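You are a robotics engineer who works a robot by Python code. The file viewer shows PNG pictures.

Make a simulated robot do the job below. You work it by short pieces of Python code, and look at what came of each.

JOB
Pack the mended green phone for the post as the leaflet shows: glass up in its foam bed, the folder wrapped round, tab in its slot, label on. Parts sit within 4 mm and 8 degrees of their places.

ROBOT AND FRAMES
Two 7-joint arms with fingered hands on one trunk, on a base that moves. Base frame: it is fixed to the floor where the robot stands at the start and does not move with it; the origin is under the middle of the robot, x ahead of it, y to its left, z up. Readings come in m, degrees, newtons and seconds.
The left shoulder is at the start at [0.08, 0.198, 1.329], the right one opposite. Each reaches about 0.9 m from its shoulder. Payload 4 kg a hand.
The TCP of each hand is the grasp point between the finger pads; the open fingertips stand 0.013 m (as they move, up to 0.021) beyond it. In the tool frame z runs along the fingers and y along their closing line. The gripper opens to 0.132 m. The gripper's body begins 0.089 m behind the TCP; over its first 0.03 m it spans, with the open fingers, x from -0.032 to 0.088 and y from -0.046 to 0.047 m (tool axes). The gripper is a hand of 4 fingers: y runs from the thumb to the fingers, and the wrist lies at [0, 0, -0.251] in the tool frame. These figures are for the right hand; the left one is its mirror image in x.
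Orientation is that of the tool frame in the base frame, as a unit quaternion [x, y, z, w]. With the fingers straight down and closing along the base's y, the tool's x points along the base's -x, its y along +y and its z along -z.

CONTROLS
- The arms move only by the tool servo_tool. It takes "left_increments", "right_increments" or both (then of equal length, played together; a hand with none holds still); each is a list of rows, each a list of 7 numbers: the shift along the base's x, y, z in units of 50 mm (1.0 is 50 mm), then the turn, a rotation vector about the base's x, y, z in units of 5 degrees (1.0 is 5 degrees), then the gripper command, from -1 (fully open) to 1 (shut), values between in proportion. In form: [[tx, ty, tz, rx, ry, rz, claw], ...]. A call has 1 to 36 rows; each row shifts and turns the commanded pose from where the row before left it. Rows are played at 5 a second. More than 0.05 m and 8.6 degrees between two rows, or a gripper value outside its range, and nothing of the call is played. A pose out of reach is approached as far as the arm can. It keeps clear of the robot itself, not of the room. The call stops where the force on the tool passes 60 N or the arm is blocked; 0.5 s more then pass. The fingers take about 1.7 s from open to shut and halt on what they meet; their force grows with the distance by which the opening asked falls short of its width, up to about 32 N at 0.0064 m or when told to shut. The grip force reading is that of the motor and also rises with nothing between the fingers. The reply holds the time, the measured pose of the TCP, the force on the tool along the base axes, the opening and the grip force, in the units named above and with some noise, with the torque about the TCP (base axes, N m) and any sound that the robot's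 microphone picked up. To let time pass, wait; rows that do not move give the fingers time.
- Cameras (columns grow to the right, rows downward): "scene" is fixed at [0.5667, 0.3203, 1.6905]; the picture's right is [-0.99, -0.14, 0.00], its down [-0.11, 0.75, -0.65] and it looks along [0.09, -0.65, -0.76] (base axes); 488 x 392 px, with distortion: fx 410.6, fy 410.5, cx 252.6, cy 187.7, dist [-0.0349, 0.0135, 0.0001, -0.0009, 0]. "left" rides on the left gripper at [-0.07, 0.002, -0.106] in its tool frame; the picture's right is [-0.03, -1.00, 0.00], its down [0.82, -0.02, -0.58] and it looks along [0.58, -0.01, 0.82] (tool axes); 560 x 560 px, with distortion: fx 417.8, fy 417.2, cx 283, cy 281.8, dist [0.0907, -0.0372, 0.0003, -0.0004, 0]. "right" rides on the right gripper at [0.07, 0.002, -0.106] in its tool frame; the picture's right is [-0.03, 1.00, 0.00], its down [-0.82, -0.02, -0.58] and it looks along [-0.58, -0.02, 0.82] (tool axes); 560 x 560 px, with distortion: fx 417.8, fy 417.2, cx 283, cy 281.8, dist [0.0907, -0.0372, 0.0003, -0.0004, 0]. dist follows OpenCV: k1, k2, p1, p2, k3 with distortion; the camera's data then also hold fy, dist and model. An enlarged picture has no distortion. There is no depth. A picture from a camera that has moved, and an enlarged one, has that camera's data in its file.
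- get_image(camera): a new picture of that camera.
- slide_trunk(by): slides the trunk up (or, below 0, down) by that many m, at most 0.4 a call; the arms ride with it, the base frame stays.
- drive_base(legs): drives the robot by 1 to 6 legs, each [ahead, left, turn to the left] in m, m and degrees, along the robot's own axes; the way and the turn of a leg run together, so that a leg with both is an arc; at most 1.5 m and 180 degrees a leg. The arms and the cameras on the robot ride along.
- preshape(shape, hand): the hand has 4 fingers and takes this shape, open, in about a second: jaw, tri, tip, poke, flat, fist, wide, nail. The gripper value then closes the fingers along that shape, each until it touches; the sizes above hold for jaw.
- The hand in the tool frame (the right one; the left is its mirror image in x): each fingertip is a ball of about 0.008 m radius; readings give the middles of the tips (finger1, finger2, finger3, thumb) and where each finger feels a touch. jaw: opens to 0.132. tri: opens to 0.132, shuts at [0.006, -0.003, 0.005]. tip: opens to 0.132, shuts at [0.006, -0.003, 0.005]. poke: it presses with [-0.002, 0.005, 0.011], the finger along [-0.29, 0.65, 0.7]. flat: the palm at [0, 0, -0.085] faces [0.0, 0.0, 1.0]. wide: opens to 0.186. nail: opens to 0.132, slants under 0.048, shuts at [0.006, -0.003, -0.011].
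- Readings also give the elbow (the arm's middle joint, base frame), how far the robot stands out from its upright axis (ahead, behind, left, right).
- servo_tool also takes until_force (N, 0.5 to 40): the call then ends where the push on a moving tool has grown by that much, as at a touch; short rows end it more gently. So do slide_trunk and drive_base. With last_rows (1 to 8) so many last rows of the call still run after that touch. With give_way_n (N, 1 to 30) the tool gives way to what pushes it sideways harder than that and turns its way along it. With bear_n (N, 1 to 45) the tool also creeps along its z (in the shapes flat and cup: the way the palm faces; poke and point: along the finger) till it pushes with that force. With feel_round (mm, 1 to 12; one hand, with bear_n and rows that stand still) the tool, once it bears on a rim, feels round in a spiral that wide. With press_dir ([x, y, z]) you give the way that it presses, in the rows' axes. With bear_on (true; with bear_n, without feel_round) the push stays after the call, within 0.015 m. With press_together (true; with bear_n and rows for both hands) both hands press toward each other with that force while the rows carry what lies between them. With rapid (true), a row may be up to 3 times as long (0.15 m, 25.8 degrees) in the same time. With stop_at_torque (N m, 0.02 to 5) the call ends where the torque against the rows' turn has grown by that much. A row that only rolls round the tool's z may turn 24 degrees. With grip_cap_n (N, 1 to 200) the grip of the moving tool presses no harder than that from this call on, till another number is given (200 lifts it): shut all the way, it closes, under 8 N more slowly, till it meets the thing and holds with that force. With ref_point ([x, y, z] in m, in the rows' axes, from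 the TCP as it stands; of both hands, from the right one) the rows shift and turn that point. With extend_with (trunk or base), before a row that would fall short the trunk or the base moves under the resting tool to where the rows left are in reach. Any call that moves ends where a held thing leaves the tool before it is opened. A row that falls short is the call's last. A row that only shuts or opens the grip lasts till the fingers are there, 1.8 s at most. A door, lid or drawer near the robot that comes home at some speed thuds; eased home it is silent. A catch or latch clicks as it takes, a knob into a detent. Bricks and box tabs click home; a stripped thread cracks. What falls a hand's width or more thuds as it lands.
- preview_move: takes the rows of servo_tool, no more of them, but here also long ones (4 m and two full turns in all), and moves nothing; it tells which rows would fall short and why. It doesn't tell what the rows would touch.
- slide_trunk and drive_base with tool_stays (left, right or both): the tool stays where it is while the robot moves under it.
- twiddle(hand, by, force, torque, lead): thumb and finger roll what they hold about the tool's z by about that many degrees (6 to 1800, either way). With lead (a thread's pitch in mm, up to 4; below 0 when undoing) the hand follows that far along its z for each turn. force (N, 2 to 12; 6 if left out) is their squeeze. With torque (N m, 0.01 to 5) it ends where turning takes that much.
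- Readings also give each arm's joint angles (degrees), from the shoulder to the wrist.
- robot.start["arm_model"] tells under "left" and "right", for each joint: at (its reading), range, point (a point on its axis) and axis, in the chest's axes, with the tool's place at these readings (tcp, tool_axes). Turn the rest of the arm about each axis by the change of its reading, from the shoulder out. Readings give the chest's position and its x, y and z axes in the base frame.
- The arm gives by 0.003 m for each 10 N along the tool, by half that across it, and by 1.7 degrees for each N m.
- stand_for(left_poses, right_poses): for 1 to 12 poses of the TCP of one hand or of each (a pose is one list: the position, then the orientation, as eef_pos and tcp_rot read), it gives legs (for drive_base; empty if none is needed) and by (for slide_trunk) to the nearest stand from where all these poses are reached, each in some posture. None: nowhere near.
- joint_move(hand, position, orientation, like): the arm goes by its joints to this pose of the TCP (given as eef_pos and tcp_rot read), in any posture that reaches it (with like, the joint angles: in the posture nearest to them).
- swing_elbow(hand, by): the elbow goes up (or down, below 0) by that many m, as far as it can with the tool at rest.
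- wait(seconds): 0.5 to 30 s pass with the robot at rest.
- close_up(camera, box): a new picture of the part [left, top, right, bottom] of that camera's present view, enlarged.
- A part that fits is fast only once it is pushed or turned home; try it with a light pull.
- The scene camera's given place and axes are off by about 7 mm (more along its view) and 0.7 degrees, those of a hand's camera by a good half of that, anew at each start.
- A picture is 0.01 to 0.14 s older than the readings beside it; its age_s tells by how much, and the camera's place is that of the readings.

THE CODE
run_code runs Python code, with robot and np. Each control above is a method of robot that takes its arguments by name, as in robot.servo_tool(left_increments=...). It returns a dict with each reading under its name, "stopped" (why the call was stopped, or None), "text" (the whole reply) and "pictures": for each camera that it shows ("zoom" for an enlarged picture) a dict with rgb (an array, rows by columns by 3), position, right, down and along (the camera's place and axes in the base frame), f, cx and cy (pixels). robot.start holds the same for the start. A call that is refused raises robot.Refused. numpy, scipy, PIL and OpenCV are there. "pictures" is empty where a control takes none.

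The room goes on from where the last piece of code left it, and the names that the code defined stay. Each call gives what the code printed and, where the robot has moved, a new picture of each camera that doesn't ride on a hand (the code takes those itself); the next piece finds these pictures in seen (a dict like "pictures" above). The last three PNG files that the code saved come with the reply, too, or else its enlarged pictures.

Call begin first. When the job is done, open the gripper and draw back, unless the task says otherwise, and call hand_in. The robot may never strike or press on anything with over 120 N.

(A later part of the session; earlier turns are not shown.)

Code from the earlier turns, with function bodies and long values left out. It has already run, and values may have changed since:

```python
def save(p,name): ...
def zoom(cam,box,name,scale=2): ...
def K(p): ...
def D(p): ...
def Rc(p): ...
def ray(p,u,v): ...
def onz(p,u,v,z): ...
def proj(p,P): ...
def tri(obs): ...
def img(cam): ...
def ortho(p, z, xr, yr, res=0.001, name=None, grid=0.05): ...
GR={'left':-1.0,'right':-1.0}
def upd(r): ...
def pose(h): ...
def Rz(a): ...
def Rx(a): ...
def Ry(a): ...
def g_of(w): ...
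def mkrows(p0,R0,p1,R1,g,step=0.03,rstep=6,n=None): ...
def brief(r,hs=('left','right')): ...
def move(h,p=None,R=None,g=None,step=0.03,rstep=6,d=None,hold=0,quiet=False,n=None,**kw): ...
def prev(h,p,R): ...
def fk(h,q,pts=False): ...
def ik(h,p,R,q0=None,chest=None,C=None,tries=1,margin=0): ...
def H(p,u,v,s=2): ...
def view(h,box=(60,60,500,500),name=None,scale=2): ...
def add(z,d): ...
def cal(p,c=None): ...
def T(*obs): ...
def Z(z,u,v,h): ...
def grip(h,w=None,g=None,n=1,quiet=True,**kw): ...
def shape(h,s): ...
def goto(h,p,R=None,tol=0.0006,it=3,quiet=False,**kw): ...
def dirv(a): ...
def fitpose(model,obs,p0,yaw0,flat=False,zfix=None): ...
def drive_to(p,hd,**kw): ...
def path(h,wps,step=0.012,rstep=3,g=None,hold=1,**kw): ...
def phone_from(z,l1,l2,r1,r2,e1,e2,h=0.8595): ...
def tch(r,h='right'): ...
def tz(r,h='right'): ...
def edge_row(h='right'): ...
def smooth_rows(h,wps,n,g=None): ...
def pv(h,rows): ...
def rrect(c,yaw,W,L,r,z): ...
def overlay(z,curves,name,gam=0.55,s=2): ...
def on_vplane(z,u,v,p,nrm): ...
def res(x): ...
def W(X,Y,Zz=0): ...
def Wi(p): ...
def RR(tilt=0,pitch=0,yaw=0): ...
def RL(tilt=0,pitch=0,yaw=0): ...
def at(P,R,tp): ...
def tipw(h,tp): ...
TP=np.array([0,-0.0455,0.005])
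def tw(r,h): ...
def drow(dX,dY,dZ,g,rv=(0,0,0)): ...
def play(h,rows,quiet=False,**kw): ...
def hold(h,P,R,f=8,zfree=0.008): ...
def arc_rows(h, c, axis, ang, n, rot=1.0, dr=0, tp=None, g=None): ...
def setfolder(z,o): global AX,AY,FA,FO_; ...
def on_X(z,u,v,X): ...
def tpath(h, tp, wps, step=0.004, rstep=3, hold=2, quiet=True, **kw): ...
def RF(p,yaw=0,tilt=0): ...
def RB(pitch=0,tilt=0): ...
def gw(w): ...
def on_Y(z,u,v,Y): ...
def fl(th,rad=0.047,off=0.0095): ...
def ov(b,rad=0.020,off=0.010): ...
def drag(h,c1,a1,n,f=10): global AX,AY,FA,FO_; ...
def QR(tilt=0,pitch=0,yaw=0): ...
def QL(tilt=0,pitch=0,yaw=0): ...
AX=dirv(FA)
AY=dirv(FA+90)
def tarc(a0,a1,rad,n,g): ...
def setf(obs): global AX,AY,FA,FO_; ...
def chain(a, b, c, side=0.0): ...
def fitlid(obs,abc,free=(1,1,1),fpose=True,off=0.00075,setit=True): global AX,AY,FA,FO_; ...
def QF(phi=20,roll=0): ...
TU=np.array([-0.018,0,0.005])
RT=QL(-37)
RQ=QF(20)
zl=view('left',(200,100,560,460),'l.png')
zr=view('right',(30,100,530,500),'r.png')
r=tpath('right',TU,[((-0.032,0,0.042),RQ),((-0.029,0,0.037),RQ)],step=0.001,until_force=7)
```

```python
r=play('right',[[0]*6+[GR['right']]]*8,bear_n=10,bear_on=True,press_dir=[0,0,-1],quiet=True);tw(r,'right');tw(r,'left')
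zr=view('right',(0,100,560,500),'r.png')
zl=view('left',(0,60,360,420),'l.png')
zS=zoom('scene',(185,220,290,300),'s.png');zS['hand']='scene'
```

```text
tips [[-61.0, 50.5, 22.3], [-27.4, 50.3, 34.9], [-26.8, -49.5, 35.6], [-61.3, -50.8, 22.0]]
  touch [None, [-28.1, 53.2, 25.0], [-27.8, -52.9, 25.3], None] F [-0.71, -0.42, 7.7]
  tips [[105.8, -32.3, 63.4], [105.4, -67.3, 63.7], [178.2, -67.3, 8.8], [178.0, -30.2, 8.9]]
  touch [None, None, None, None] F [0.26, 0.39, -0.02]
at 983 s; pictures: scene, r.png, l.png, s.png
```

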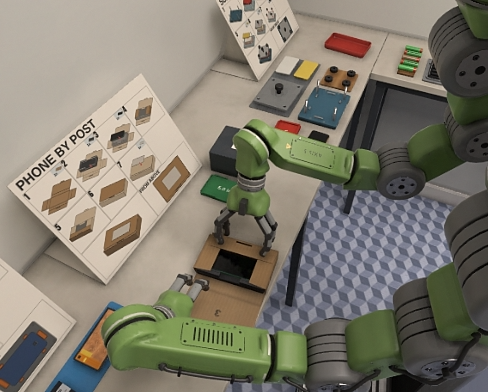

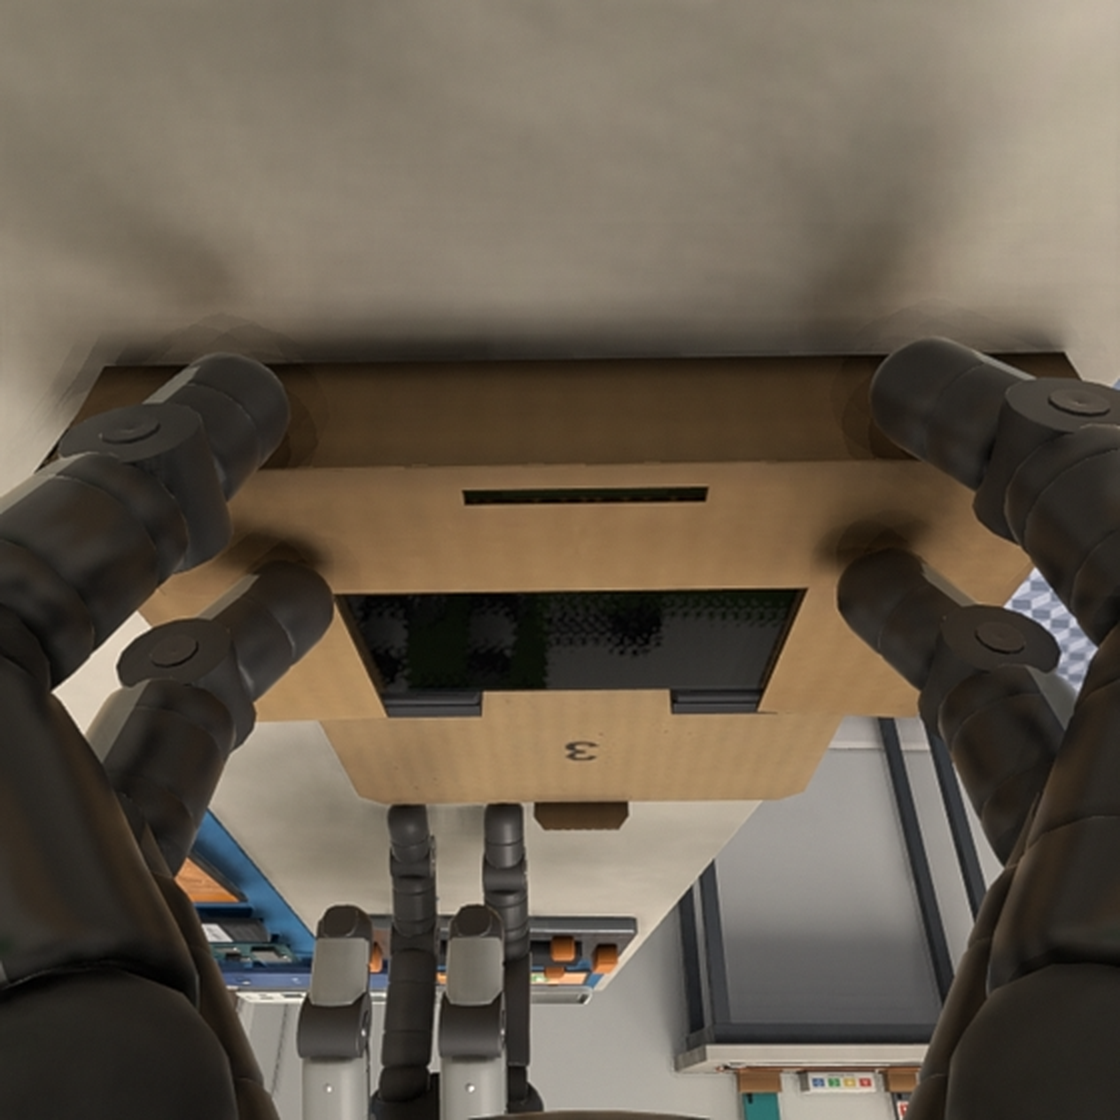

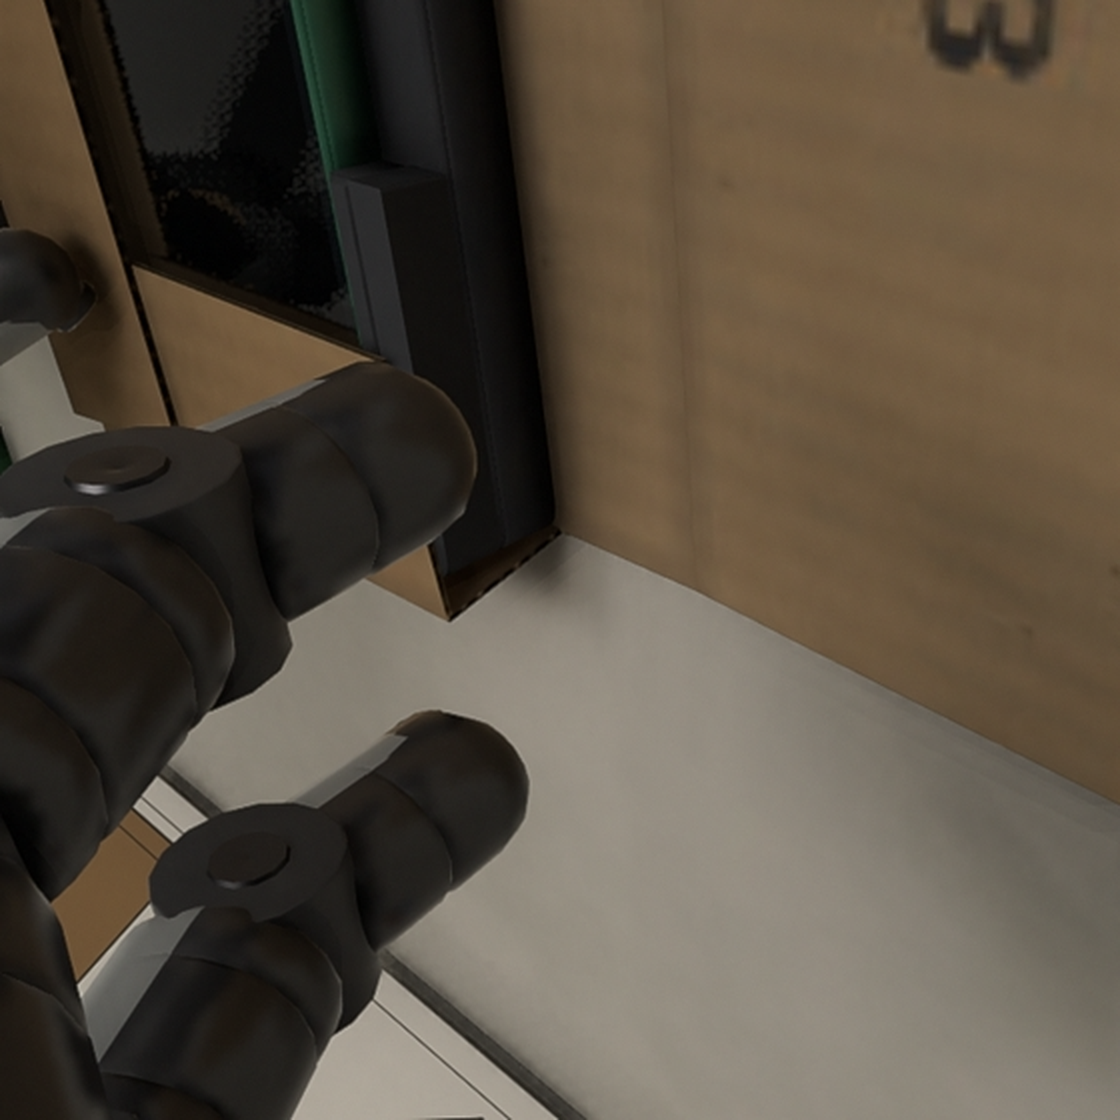

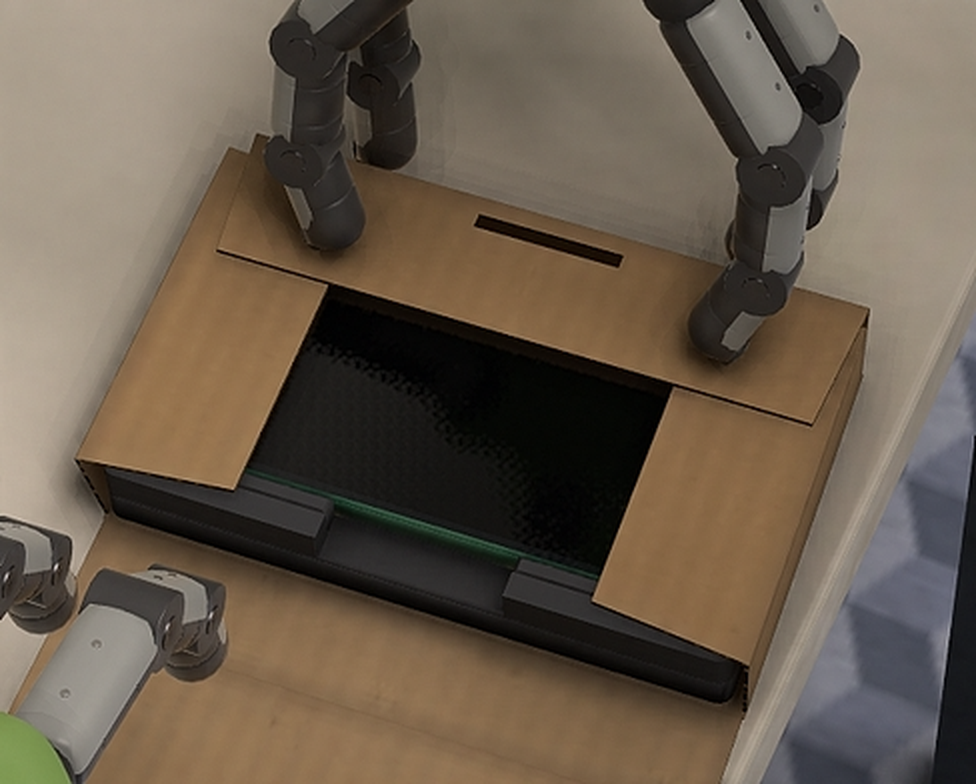

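```python
abc=fitlid([(zr,'bfr',105,366),(zr,'bfl',1065,352),(zl,'b_r',562,533),(zl,'c_r',698,590),(zr,'lid_r1',358,795),(zr,'lid_r2',385,804),(zr,'lid_l1',804,793),(zr,'lid_l2',781,799)],[0,3.4,90],free=(0,1,0))
print('far wall top',on_X(zl,451,620,0.0475),'foot',on_X(zl,562,533,0.0484))
hz=0.8515+0.0255
print('slot',[Wi(Z(zr,u,v,hz)) for u,v in ((463,491),(708,487),(465,506),(706,502))])
print('crease',[Wi(Z(zr,u,v,hz)) for u,v in ((300,467),(860,461))])
print('flap tip',[Wi(Z(zr,u,v,hz)) for u,v in ((340,594),(806,588))])
print('side flap tips',[Wi(Z(zr,u,v,hz-0.002)) for u,v in ((336,596),(807,590),(387,717),(757,710))])
print('scene',[Wi(Z(zS,u,v,hz-0.0015)) for u,v in ((78,459),(229,148),(750,665),(866,322),(234,489),(594,601))])
```

```text
pose [ 0.6733 -0.1577 78.785 ] angles [-0.     3.662 90.   ] rms px 1.39
far wall top [ 0.0475 -0.0894  0.0217] foot [ 0.0484 -0.0834 -0.0005]
slot [array([-0.0454, -0.0203,  0.0255]), array([-0.0454,  0.0189,  0.0255]), array([-0.0414, -0.0204,  0.0255]), array([-0.0414,  0.0191,  0.0255])]
crease [array([-0.0519, -0.0446,  0.0255]), array([-0.0512,  0.0416,  0.0255])]
flap tip [array([-0.0147, -0.047 ,  0.0255]), array([-0.0142,  0.0414,  0.0255])]
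side flap tips [array([-0.0107, -0.0489,  0.0235]), array([-0.0102,  0.0428,  0.0235]), array([ 0.0474, -0.0497,  0.0235]), array([0.0465, 0.0427, 0.0235])]
scene [array([ 0.0482, -0.0877,  0.024 ]), array([-0.0481, -0.0883,  0.024 ]), array([0.0482, 0.0836, 0.024 ]), array([-0.0501,  0.0828,  0.024 ]), array([ 0.0437, -0.0485,  0.024 ]), array([0.0442, 0.0437, 0.024 ])]
at 983 s; pictures: none, as the robot has not moved
```

```python
RT=QL(-30)
r=tpath('left',TP,[((0.19,-0.052,0.015),QL(-37)),((0.18,-0.09,0.05),RT),((0.10,-0.125,0.05),RT),((0.022,-0.126,0.045),RT)],step=0.012)
r=tpath('left',TP,[((0.022,-0.123,0.018),RT)],step=0.004,until_force=2)
for Y in (-0.116,-0.113,-0.111,-0.1095,-0.108):
    r=tpath('left',TP,[((0.022,Y,0.018),RT)],step=0.001,hold=3)
    Fy=np.array(r['left_mean force'])@AY;print('Fy',Fy)
    if Fy<-4.5: break
tw(r,'right')
zS=zoom('scene',(185,220,290,300),'s.png');zS['hand']='scene'
zl=view('left',(200,60,560,420),'l.png')
```

```text
tips [[-57.8, -107.6, 91.2], [-58.3, -142.6, 91.8], [20.4, -142.7, 45.5], [20.0, -105.6, 45.3]]
  touch [None, None, None, None] F [-0.21, -0.05, 0.14]
t=990.2 stop=None
 left p=[ 0.7926 -0.1977  0.9115] q=[ 0.961 -0.096 -0.024  0.259] F=[0.2, 0.7, 0.2] M=[-0.01, -0.01, 0.01] w=0.0754 gf=0.1
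  # left hand out of reach, approached as far as the arm can: row 5 (row 5: joint 5 at its end (1 is at the shoulder); short by 0.004 m and 0.0 degrees) | right_still pressing with: 10 | right_touch: [-, [-0.0143, 0.0534, 0.0143], [-0.0141, -0.0531, 0.0135], -] | left joints allow a turn about the tool's z of: [230.0, -110.0]
  tips [[-57.4, -107.1, 78.1], [-57.8, -142.1, 78.7], [20.8, -142.3, 32.4], [20.4, -105.2, 32.2]]
  touch [None, None, None, None] F [0.2, 0.7, 0.2]
  tips [[-55.6, -96.9, 62.1], [-55.8, -131.9, 62.5], [23.2, -131.3, 16.8], [23.6, -95.7, 17.0]]
  touch [None, None, None, None] F [0.12, 0.05, 0.16]
Fy -0.10798390770423408
  tips [[-55.7, -96.1, 62.7], [-56.2, -131.1, 63.3], [22.4, -131.4, 17.1], [23.2, -95.8, 17.0]]
  touch [None, None, None, None] F [-0.08, 0.26, 0.09]
Fy 0.1290401981204498
  tips [[-56.4, -93.0, 64.0], [-56.8, -128.0, 64.3], [21.9, -127.7, 18.2], [20.8, -92.2, 18.0]]
  touch [None, None, None, [23.5, -85.8, 20.6]] F [1.46, -0.05, -0.13]
Fy -1.4418446416257344
  tips [[-56.2, -91.2, 63.0], [-56.5, -126.2, 63.3], [22.1, -125.8, 17.2], [21.5, -90.5, 18.1]]
  touch [None, None, None, [24.4, -84.1, 19.7]] F [2.38, -0.89, -0.1]
Fy -2.5076495623419364
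  tips [[-56.9, -91.3, 62.5], [-57.3, -126.3, 62.9], [21.5, -126.2, 16.9], [22.0, -90.9, 17.3]]
  touch [None, None, None, [23.5, -82.7, 19.4]] F [2.99, -0.98, 0.82]
Fy -3.123505352364539
  tips [[-66.8, 49.7, 21.9], [-33.2, 49.7, 34.3], [-32.3, -50.8, 34.5], [-66.2, -51.6, 21.5]]
  touch [None, [-34.4, 51.7, 24.9], [-32.8, -54.5, 24.8], None] F [-0.57, 0.44, 10.67]
at 1002 s; pictures: scene, s.png, l.png
```

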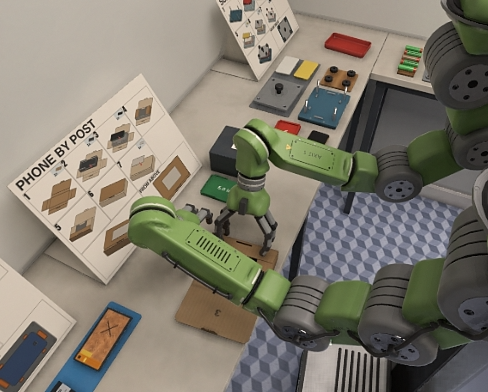

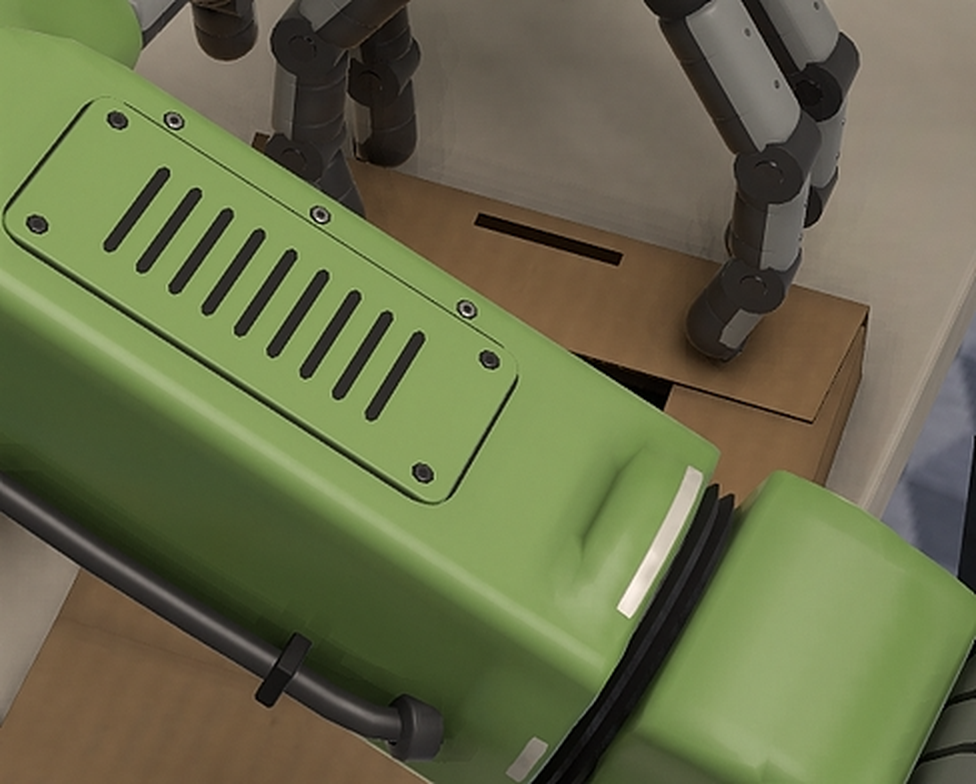

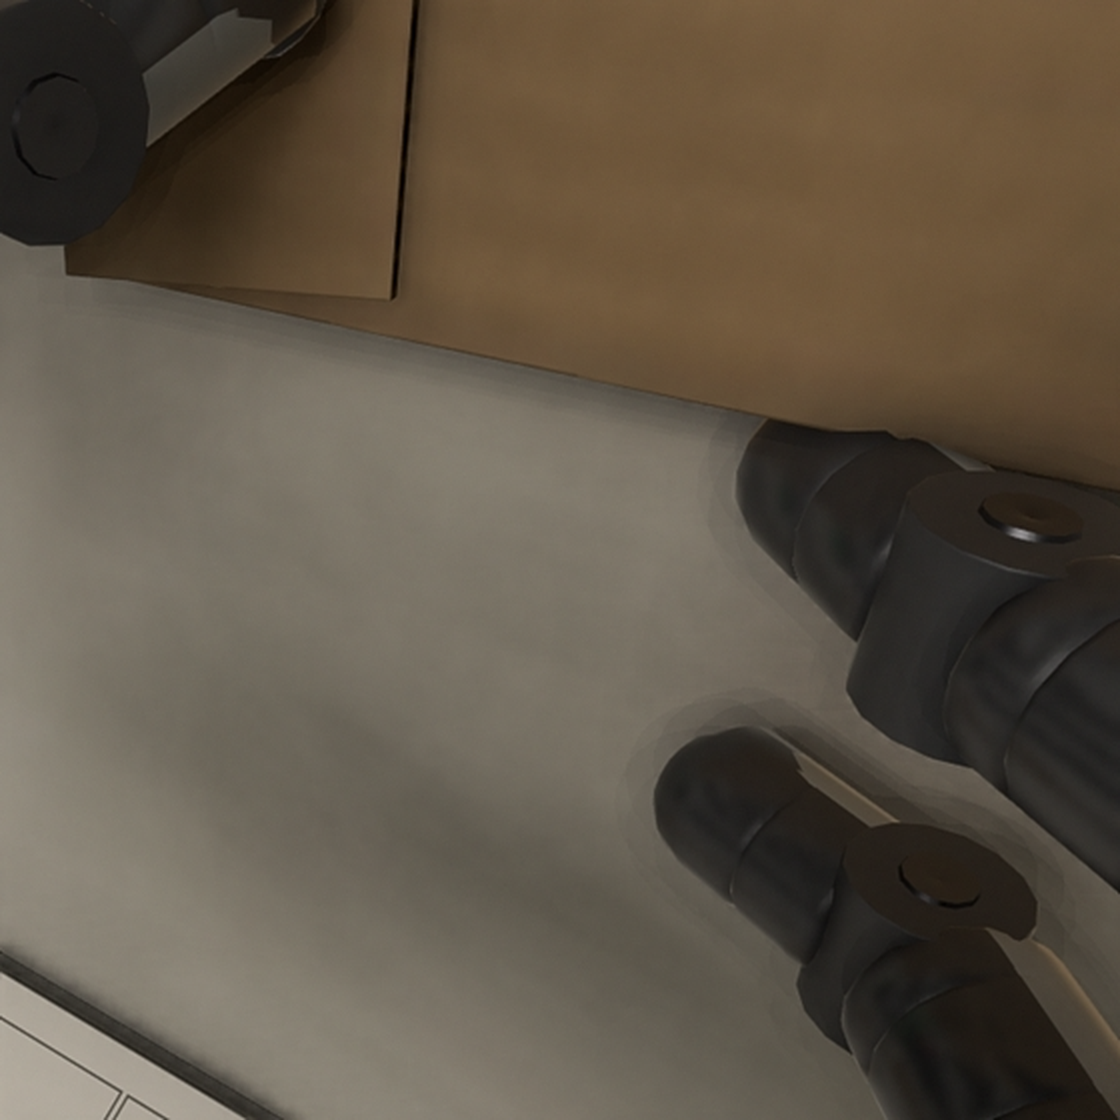

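```python
r=tpath('left',TP,[((0.022,-0.1062,0.018),RT)],step=0.001,hold=6);print(np.array(r['left_mean force'])@AY)
zl0=view('left',(200,60,560,420),'l0.png')
r=tpath('left',TP,[((0.022,-0.122,0.019),RT)],step=0.0015,hold=4)
zl=view('left',(200,60,560,420),'l.png')
print(Wi(Z(zl0,66,274,0.877)))
```

```text
tips [[-57.3, -89.1, 64.1], [-57.7, -124.0, 64.5], [21.0, -124.1, 18.5], [21.3, -87.4, 17.2]]
  touch [None, None, None, [20.9, -81.6, 17.5]] F [3.2, -1.0, -0.71]
-3.3333850587303973
  tips [[-55.6, -105.3, 65.6], [-55.6, -140.3, 66.0], [23.1, -139.4, 19.9], [22.2, -104.4, 20.1]]
  touch [None, None, None, None] F [-0.06, 0.36, -0.37]
[-0.0559 -0.0832  0.0255]
at 1008 s; pictures: scene, l0.png, l.png
```

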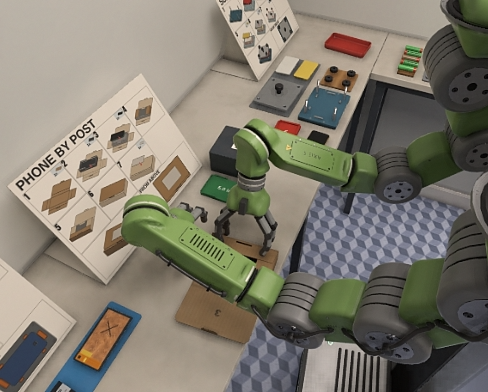

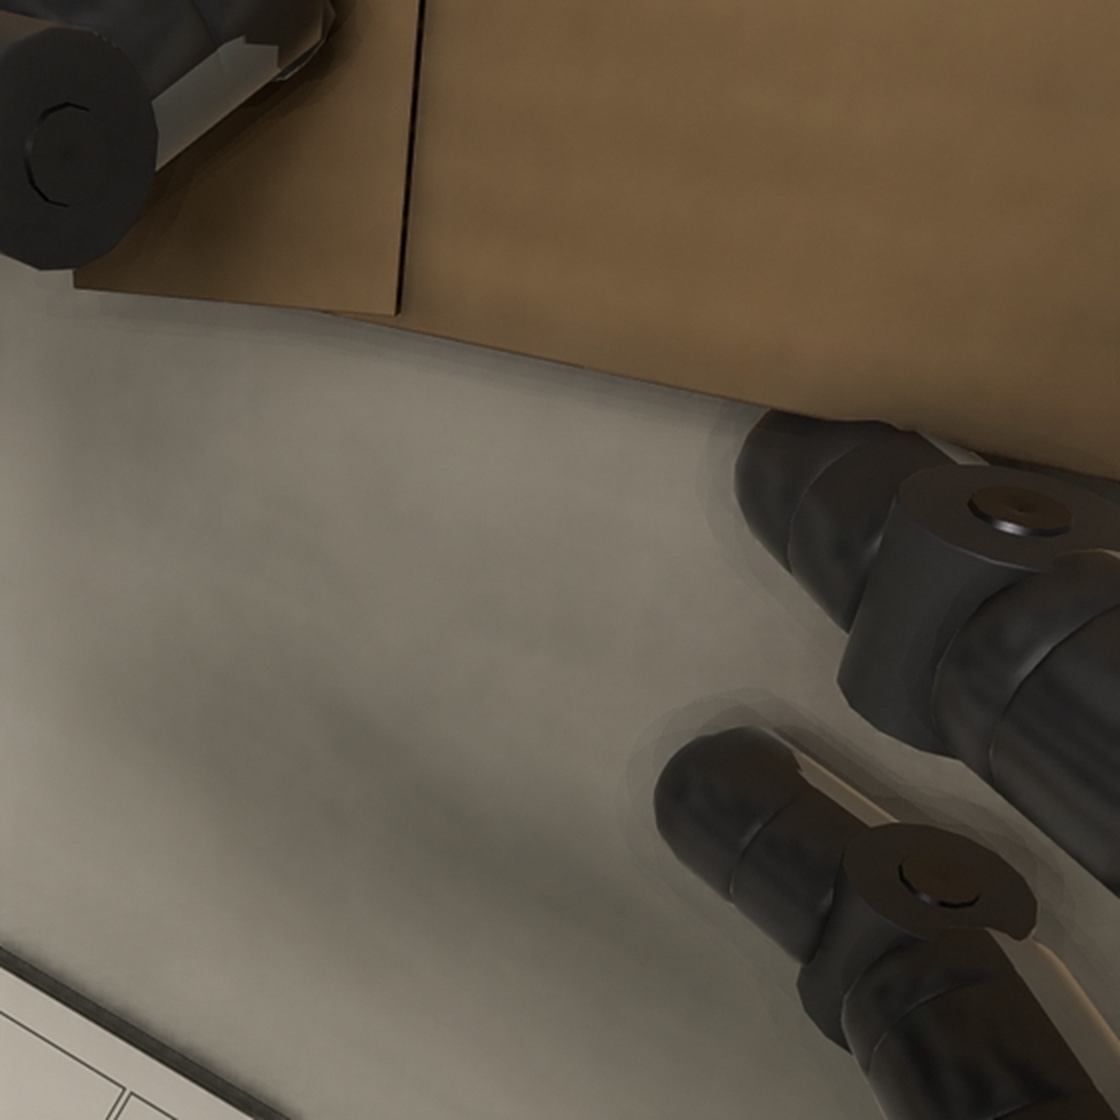

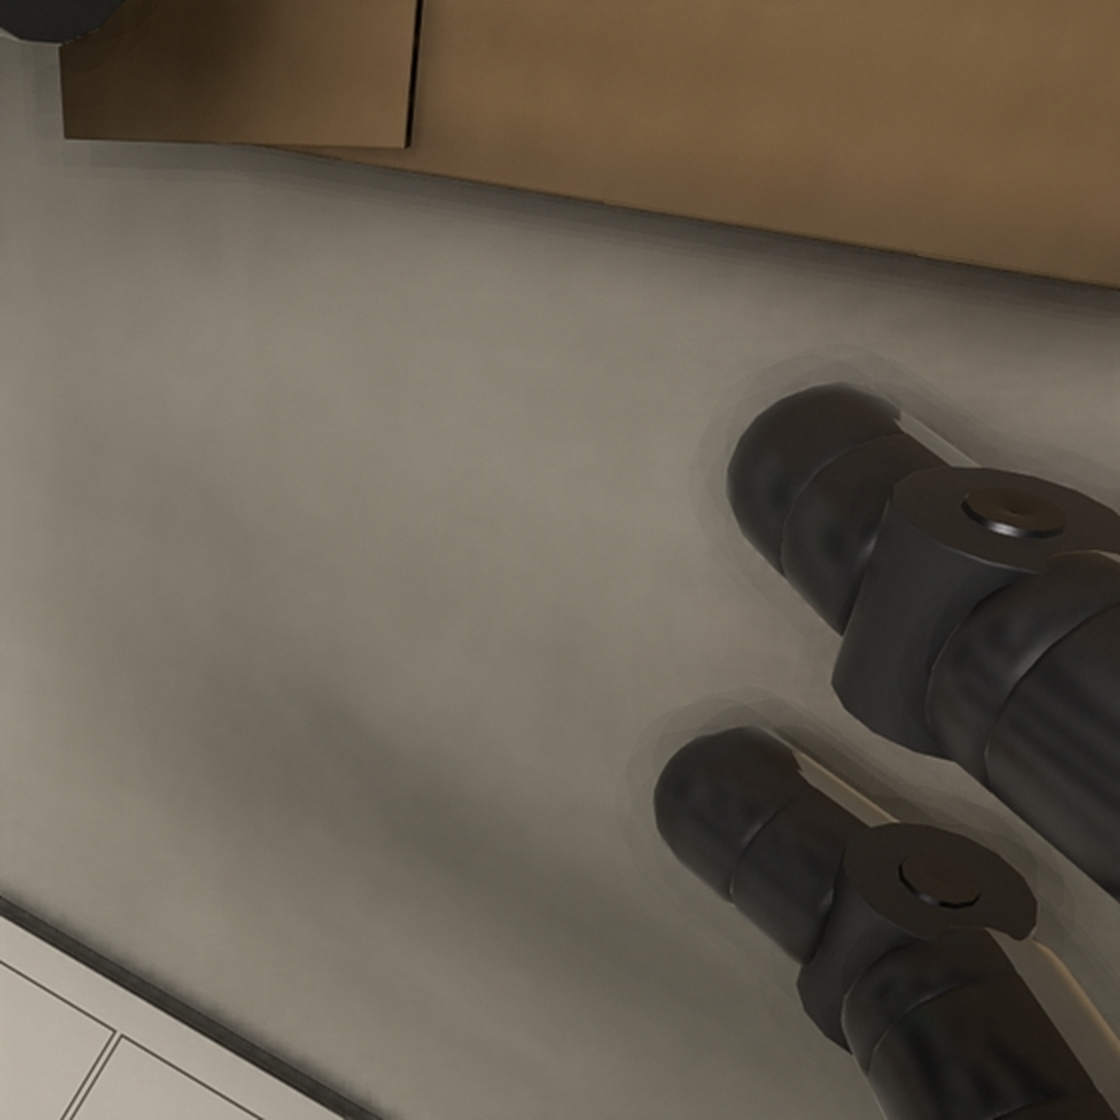

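```python
print('pushed',[Wi(Z(zl0,u,v,h)) for u,v,h in ((75,287,0.877),(397,316,0.877),(330,314,0.875),(760,406,0.875))])
print('released',[Wi(Z(zl,u,v,h)) for u,v,h in ((65,138,0.877),(406,148,0.877),(340,158,0.875),(1110,287,0.875))])
r=tpath('left',TP,[((0.03,-0.125,0.05),QL(-30)),((0.11,-0.08,0.06),QL(-33)),((0.2,-0.04,0.05),QL(-37))],step=0.012)
zl=view('left',(0,0,400,400),'l.png')
zS=zoom('scene',(185,220,290,300),'s.png');zS['hand']='scene'
```

```text
pushed [array([-0.0549, -0.0843,  0.0255]), array([-0.0186, -0.0798,  0.0255]), array([-0.0264, -0.0818,  0.0235]), array([ 0.0138, -0.0812,  0.0235])]
released [array([-0.0559, -0.0862,  0.0255]), array([-0.0196, -0.0814,  0.0255]), array([-0.0268, -0.0838,  0.0235]), array([ 0.0349, -0.0827,  0.0235])]
  tips [[128.5, -19.9, 102.8], [128.0, -54.9, 103.4], [200.3, -55.4, 47.8], [199.9, -20.4, 47.9]]
  touch [None, None, None, None] F [-0.51, 0.0, -0.18]
at 1013 s; pictures: scene, l.png, s.png
```

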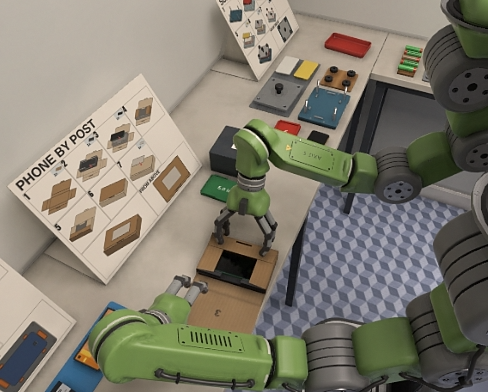

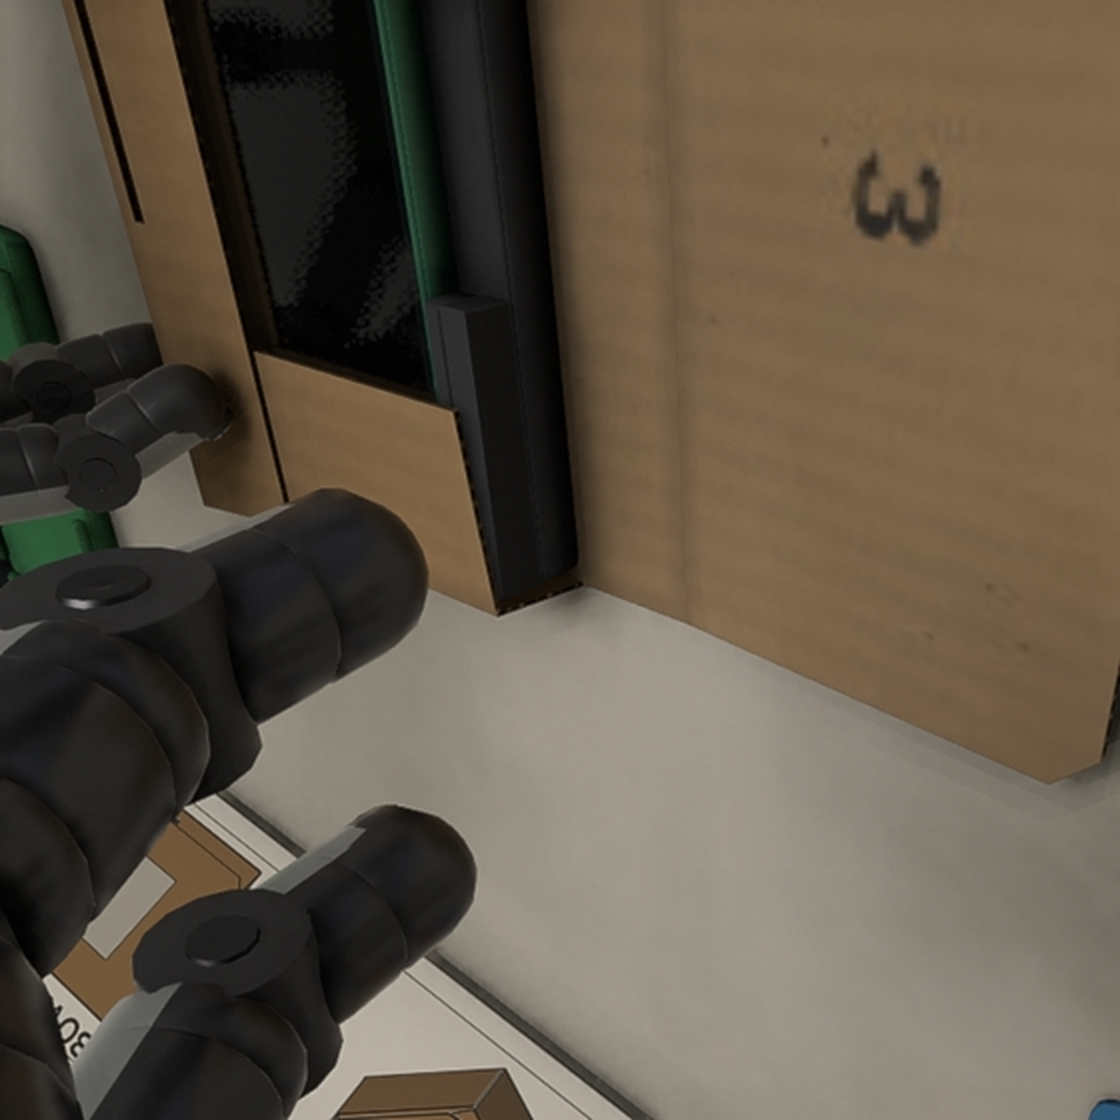

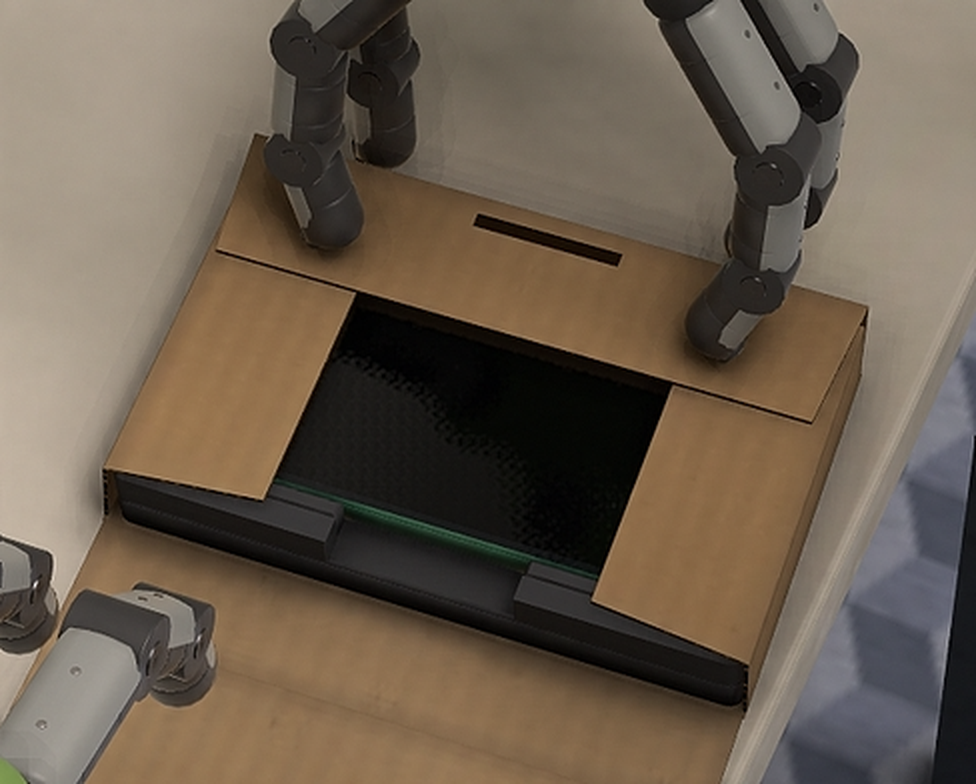

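```python
abc=fitlid([(zl,'b_r',581,585),(zl,'c_r',688,624),(zl,'lid_r1',1048,783),(zl,'lid_r2',1102,761),(zr,'bfr',105,366),(zr,'bfl',1065,352)],[0,3.6,90],free=(0,0,0))
RT=QL(-37)
r=tpath('left',TP,[((0.19,-0.049,0.02),RT),((0.184,-0.049,0.0105),RT)],step=0.005,until_force=2)
r=tpath('left',TP,[((0.180,-0.049,0.0092),RT)],step=0.002,until_force=2)
g=GR['left']
for i in range(8):
    r=play('left',[drow(-0.0006,0,0,g)]*2+[[0]*6+[g]]*3,quiet=True);tw(r,'left')
    Fx=np.array(r['left_mean force'])@AX
    print('Fx',Fx)
    if Fx>3.3: break
zl=view('left',(200,100,560,460),'l.png')
```

```text
pose [ 0.6733 -0.1583 78.9608] angles [-0.   3.6 90. ] rms px 1.67
  tips [[110.8, -30.8, 65.7], [110.5, -65.8, 66.1], [183.4, -65.7, 11.3], [182.8, -30.7, 11.5]]
  touch [None, None, None, None] F [0.32, 0.24, 0.23]
  tips [[108.3, -33.5, 63.0], [108.0, -68.5, 63.4], [180.2, -68.2, 7.6], [179.6, -33.2, 7.9]]
  touch [None, None, None, None] F [-0.05, -0.34, 0.39]
  tips [[108.6, -33.3, 63.6], [108.3, -68.3, 64.0], [180.5, -68.0, 8.2], [179.9, -33.0, 8.5]]
  touch [None, None, None, None] F [-0.32, -0.02, 0.09]
Fx -0.0809035182703747
  tips [[106.2, -33.0, 64.3], [105.9, -68.0, 64.7], [178.1, -67.7, 8.9], [177.9, -32.3, 10.2]]
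  touch [None, None, None, None] F [0.05, 0.45, -0.03]
Fx 0.4512474333363274
  tips [[104.8, -32.3, 63.7], [104.5, -67.3, 64.1], [176.8, -67.0, 8.5], [176.8, -31.9, 7.7]]
  touch [None, None, [169.3, -68.1, 6.4], [169.7, -31.4, 7.0]] F [-0.01, 1.52, 0.19]
Fx 1.4899599149698723
  tips [[103.9, -32.3, 64.1], [103.6, -67.3, 64.5], [175.9, -67.0, 8.9], [176.5, -31.5, 9.4]]
  touch [None, None, [169.9, -67.9, 6.7], [169.1, -31.8, 7.2]] F [0.56, 1.8, 0.57]
Fx 1.8739225196374714
  tips [[103.9, -33.1, 62.6], [103.5, -68.1, 62.8], [176.0, -67.7, 7.4], [176.7, -32.2, 8.1]]
  touch [None, None, [170.3, -68.4, 6.1], [170.4, -31.7, 4.1]] F [0.47, 3.34, 0.39]
Fx 3.3681939681086495
at 1024 s; pictures: scene, l.png
```

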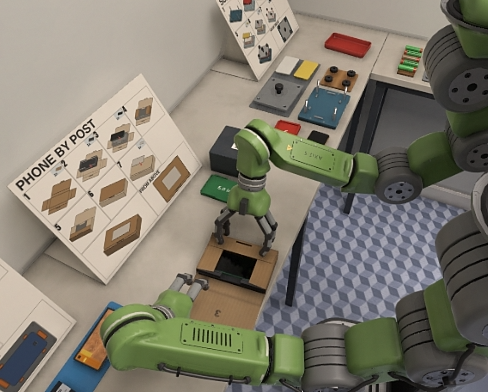

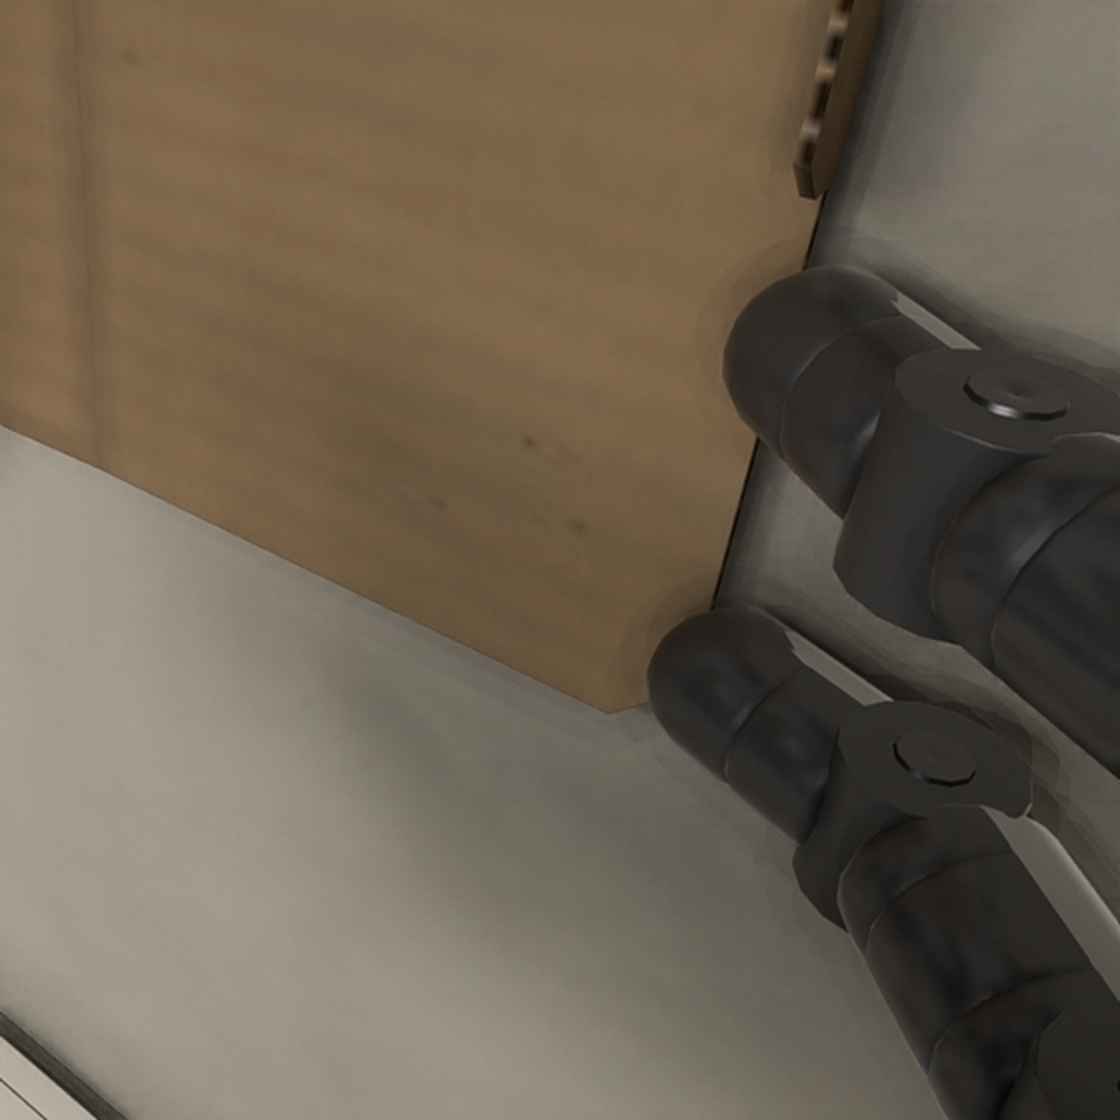

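```python
g=GR['left']
p0,R0=pose('left');q=Wi(p0+R0.apply(TP));tpn=R0.inv().apply(W(0.168,q[1],0.0055)-p0)
rows=[drow(-0.0004,0,0,g)]+arc_rows('left',W(0.0484,0,-0.00075),-AY,45,22,rot=0,dr=-0.0025,tp=tpn)
r=play('left',rows+[[0]*6+[g]]*3,quiet=True);tw(r,'left');tw(r,'right')
zl=view('left',(0,0,560,560),'l.png')
zr=view('right',(0,100,560,560),'r.png')
```

```text
tips [[61.2, -33.0, 145.3], [60.9, -68.0, 145.6], [132.5, -68.1, 90.4], [132.1, -32.5, 91.2]]
  touch [None, None, None, None] F [-0.59, -0.17, 0.04]
  tips [[-63.3, 50.0, 22.6], [-30.4, 50.5, 35.0], [-28.8, -50.9, 34.9], [-63.4, -51.3, 22.4]]
  touch [None, [-30.2, 52.5, 25.9], [-30.4, -54.4, 25.3], None] F [0.47, -0.69, 9.77]
at 1030 s; pictures: scene, l.png, r.png
```

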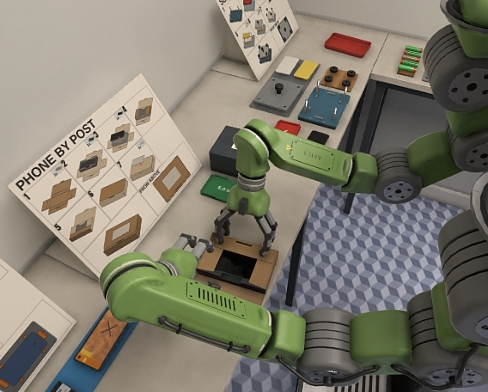

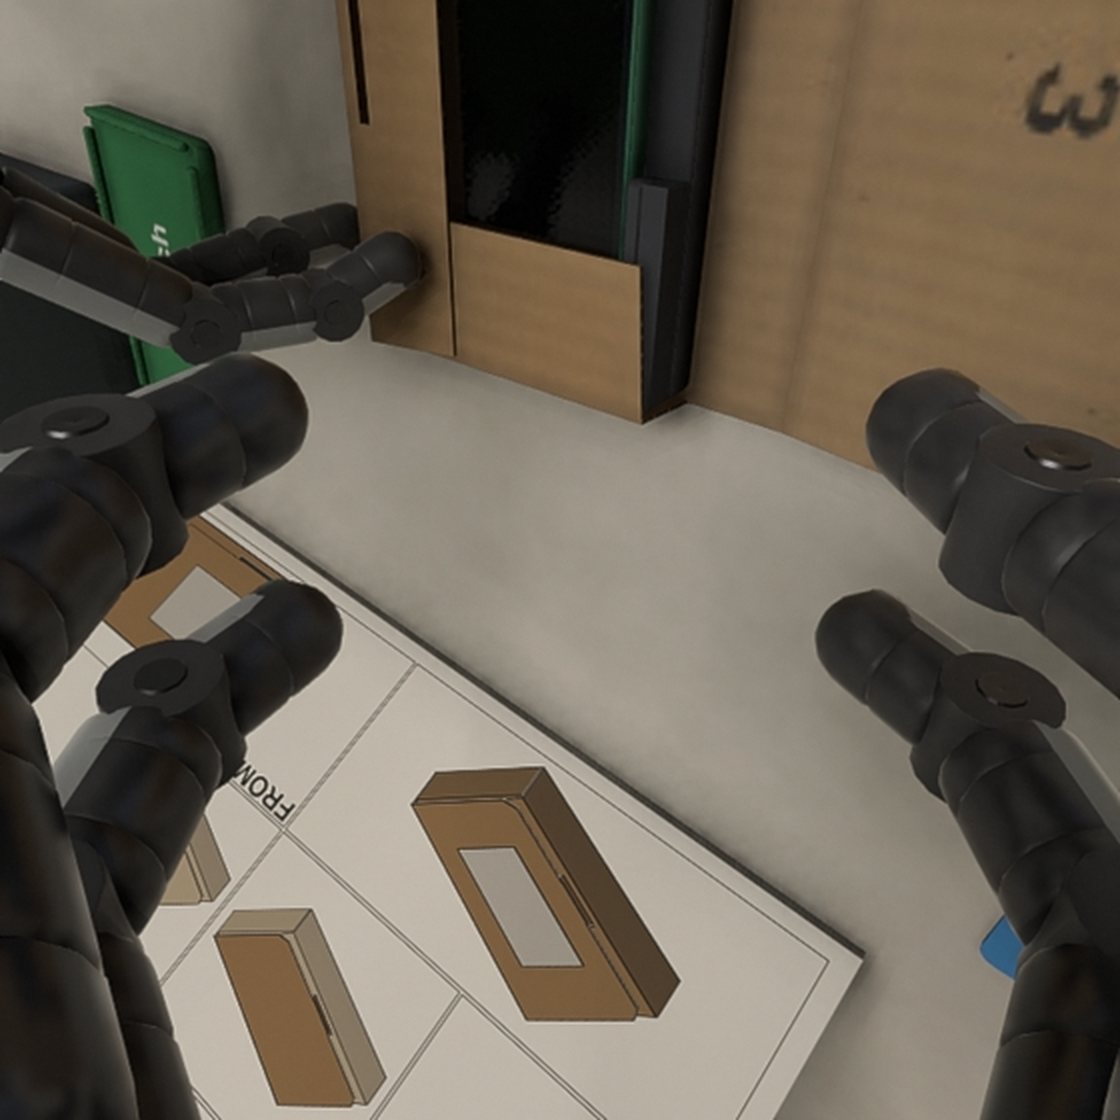

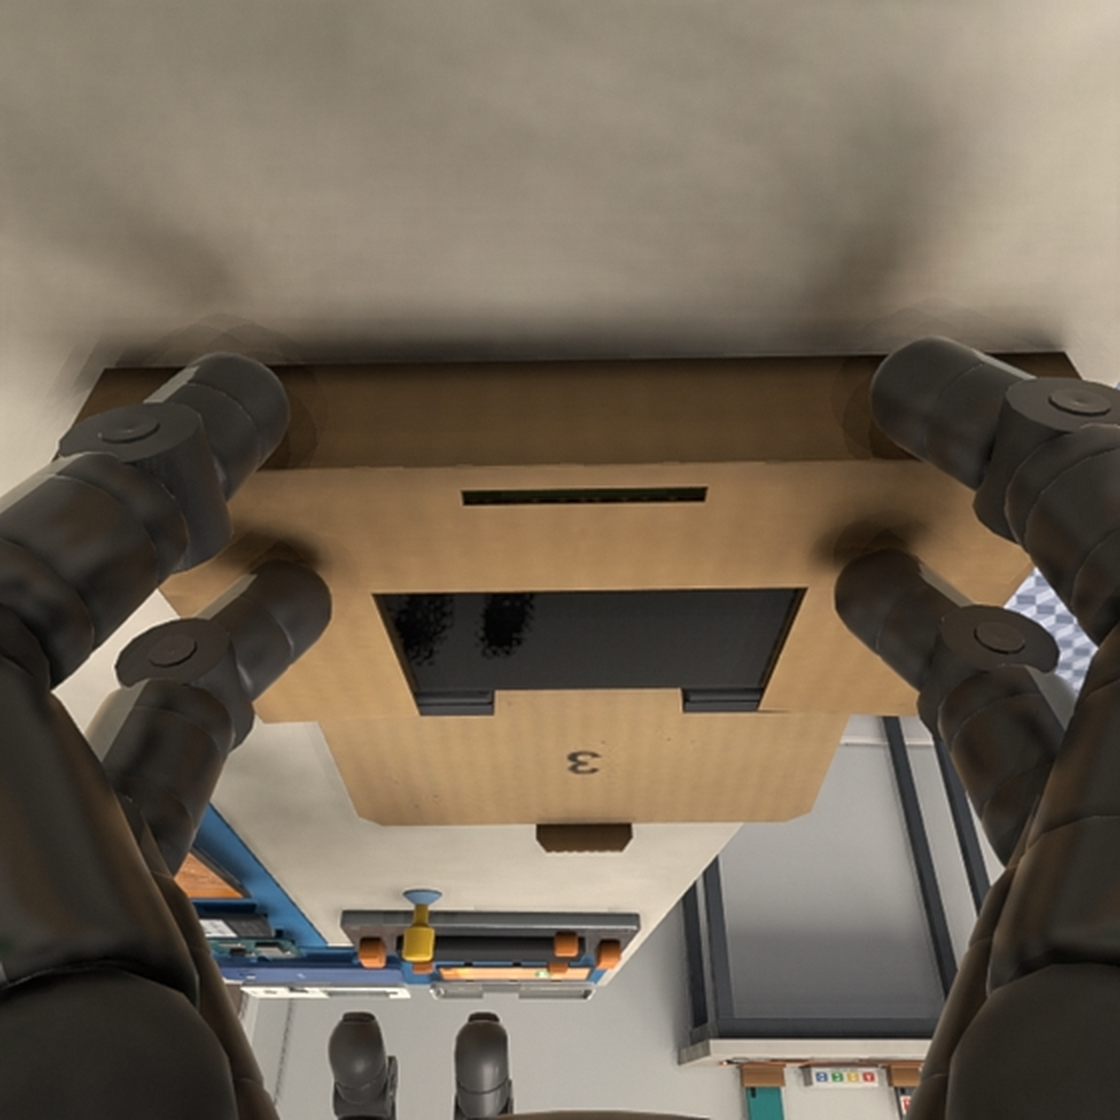

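```python
abc=fitlid([(zl,'b_r',688,404),(zl,'c_r',790,436),(zr,'bfr',105,368),(zr,'bfl',1065,351),(zr,'lid_r1',360,817),(zr,'lid_r2',384,826),(zr,'lid_l1',811,812),(zr,'lid_l2',789,821),(zr,'tab_r2',546,852),(zr,'tab_l2',623,850)],[0,8,90],free=(1,1,1))
ch=chain(*abc);print(ch(2,0,0))
r=tpath('left',TP,[((0.17,-0.04,0.085),RT),((0.205,-0.03,0.04),RT)],step=0.012)
zl=view('left',(100,0,560,460),'l.png')
```

```text
pose [ 0.6734 -0.1577 78.9681] angles [ 1.1675  7.978  85.0443] rms px 0.84
[0.1684 0.     0.0144]
  tips [[132.0, -12.4, 93.6], [131.6, -47.4, 94.0], [204.0, -47.7, 39.8], [203.6, -12.1, 40.4]]
  touch [None, None, None, None] F [0.24, 0.28, -0.11]
at 1033 s; pictures: scene, l.png
```

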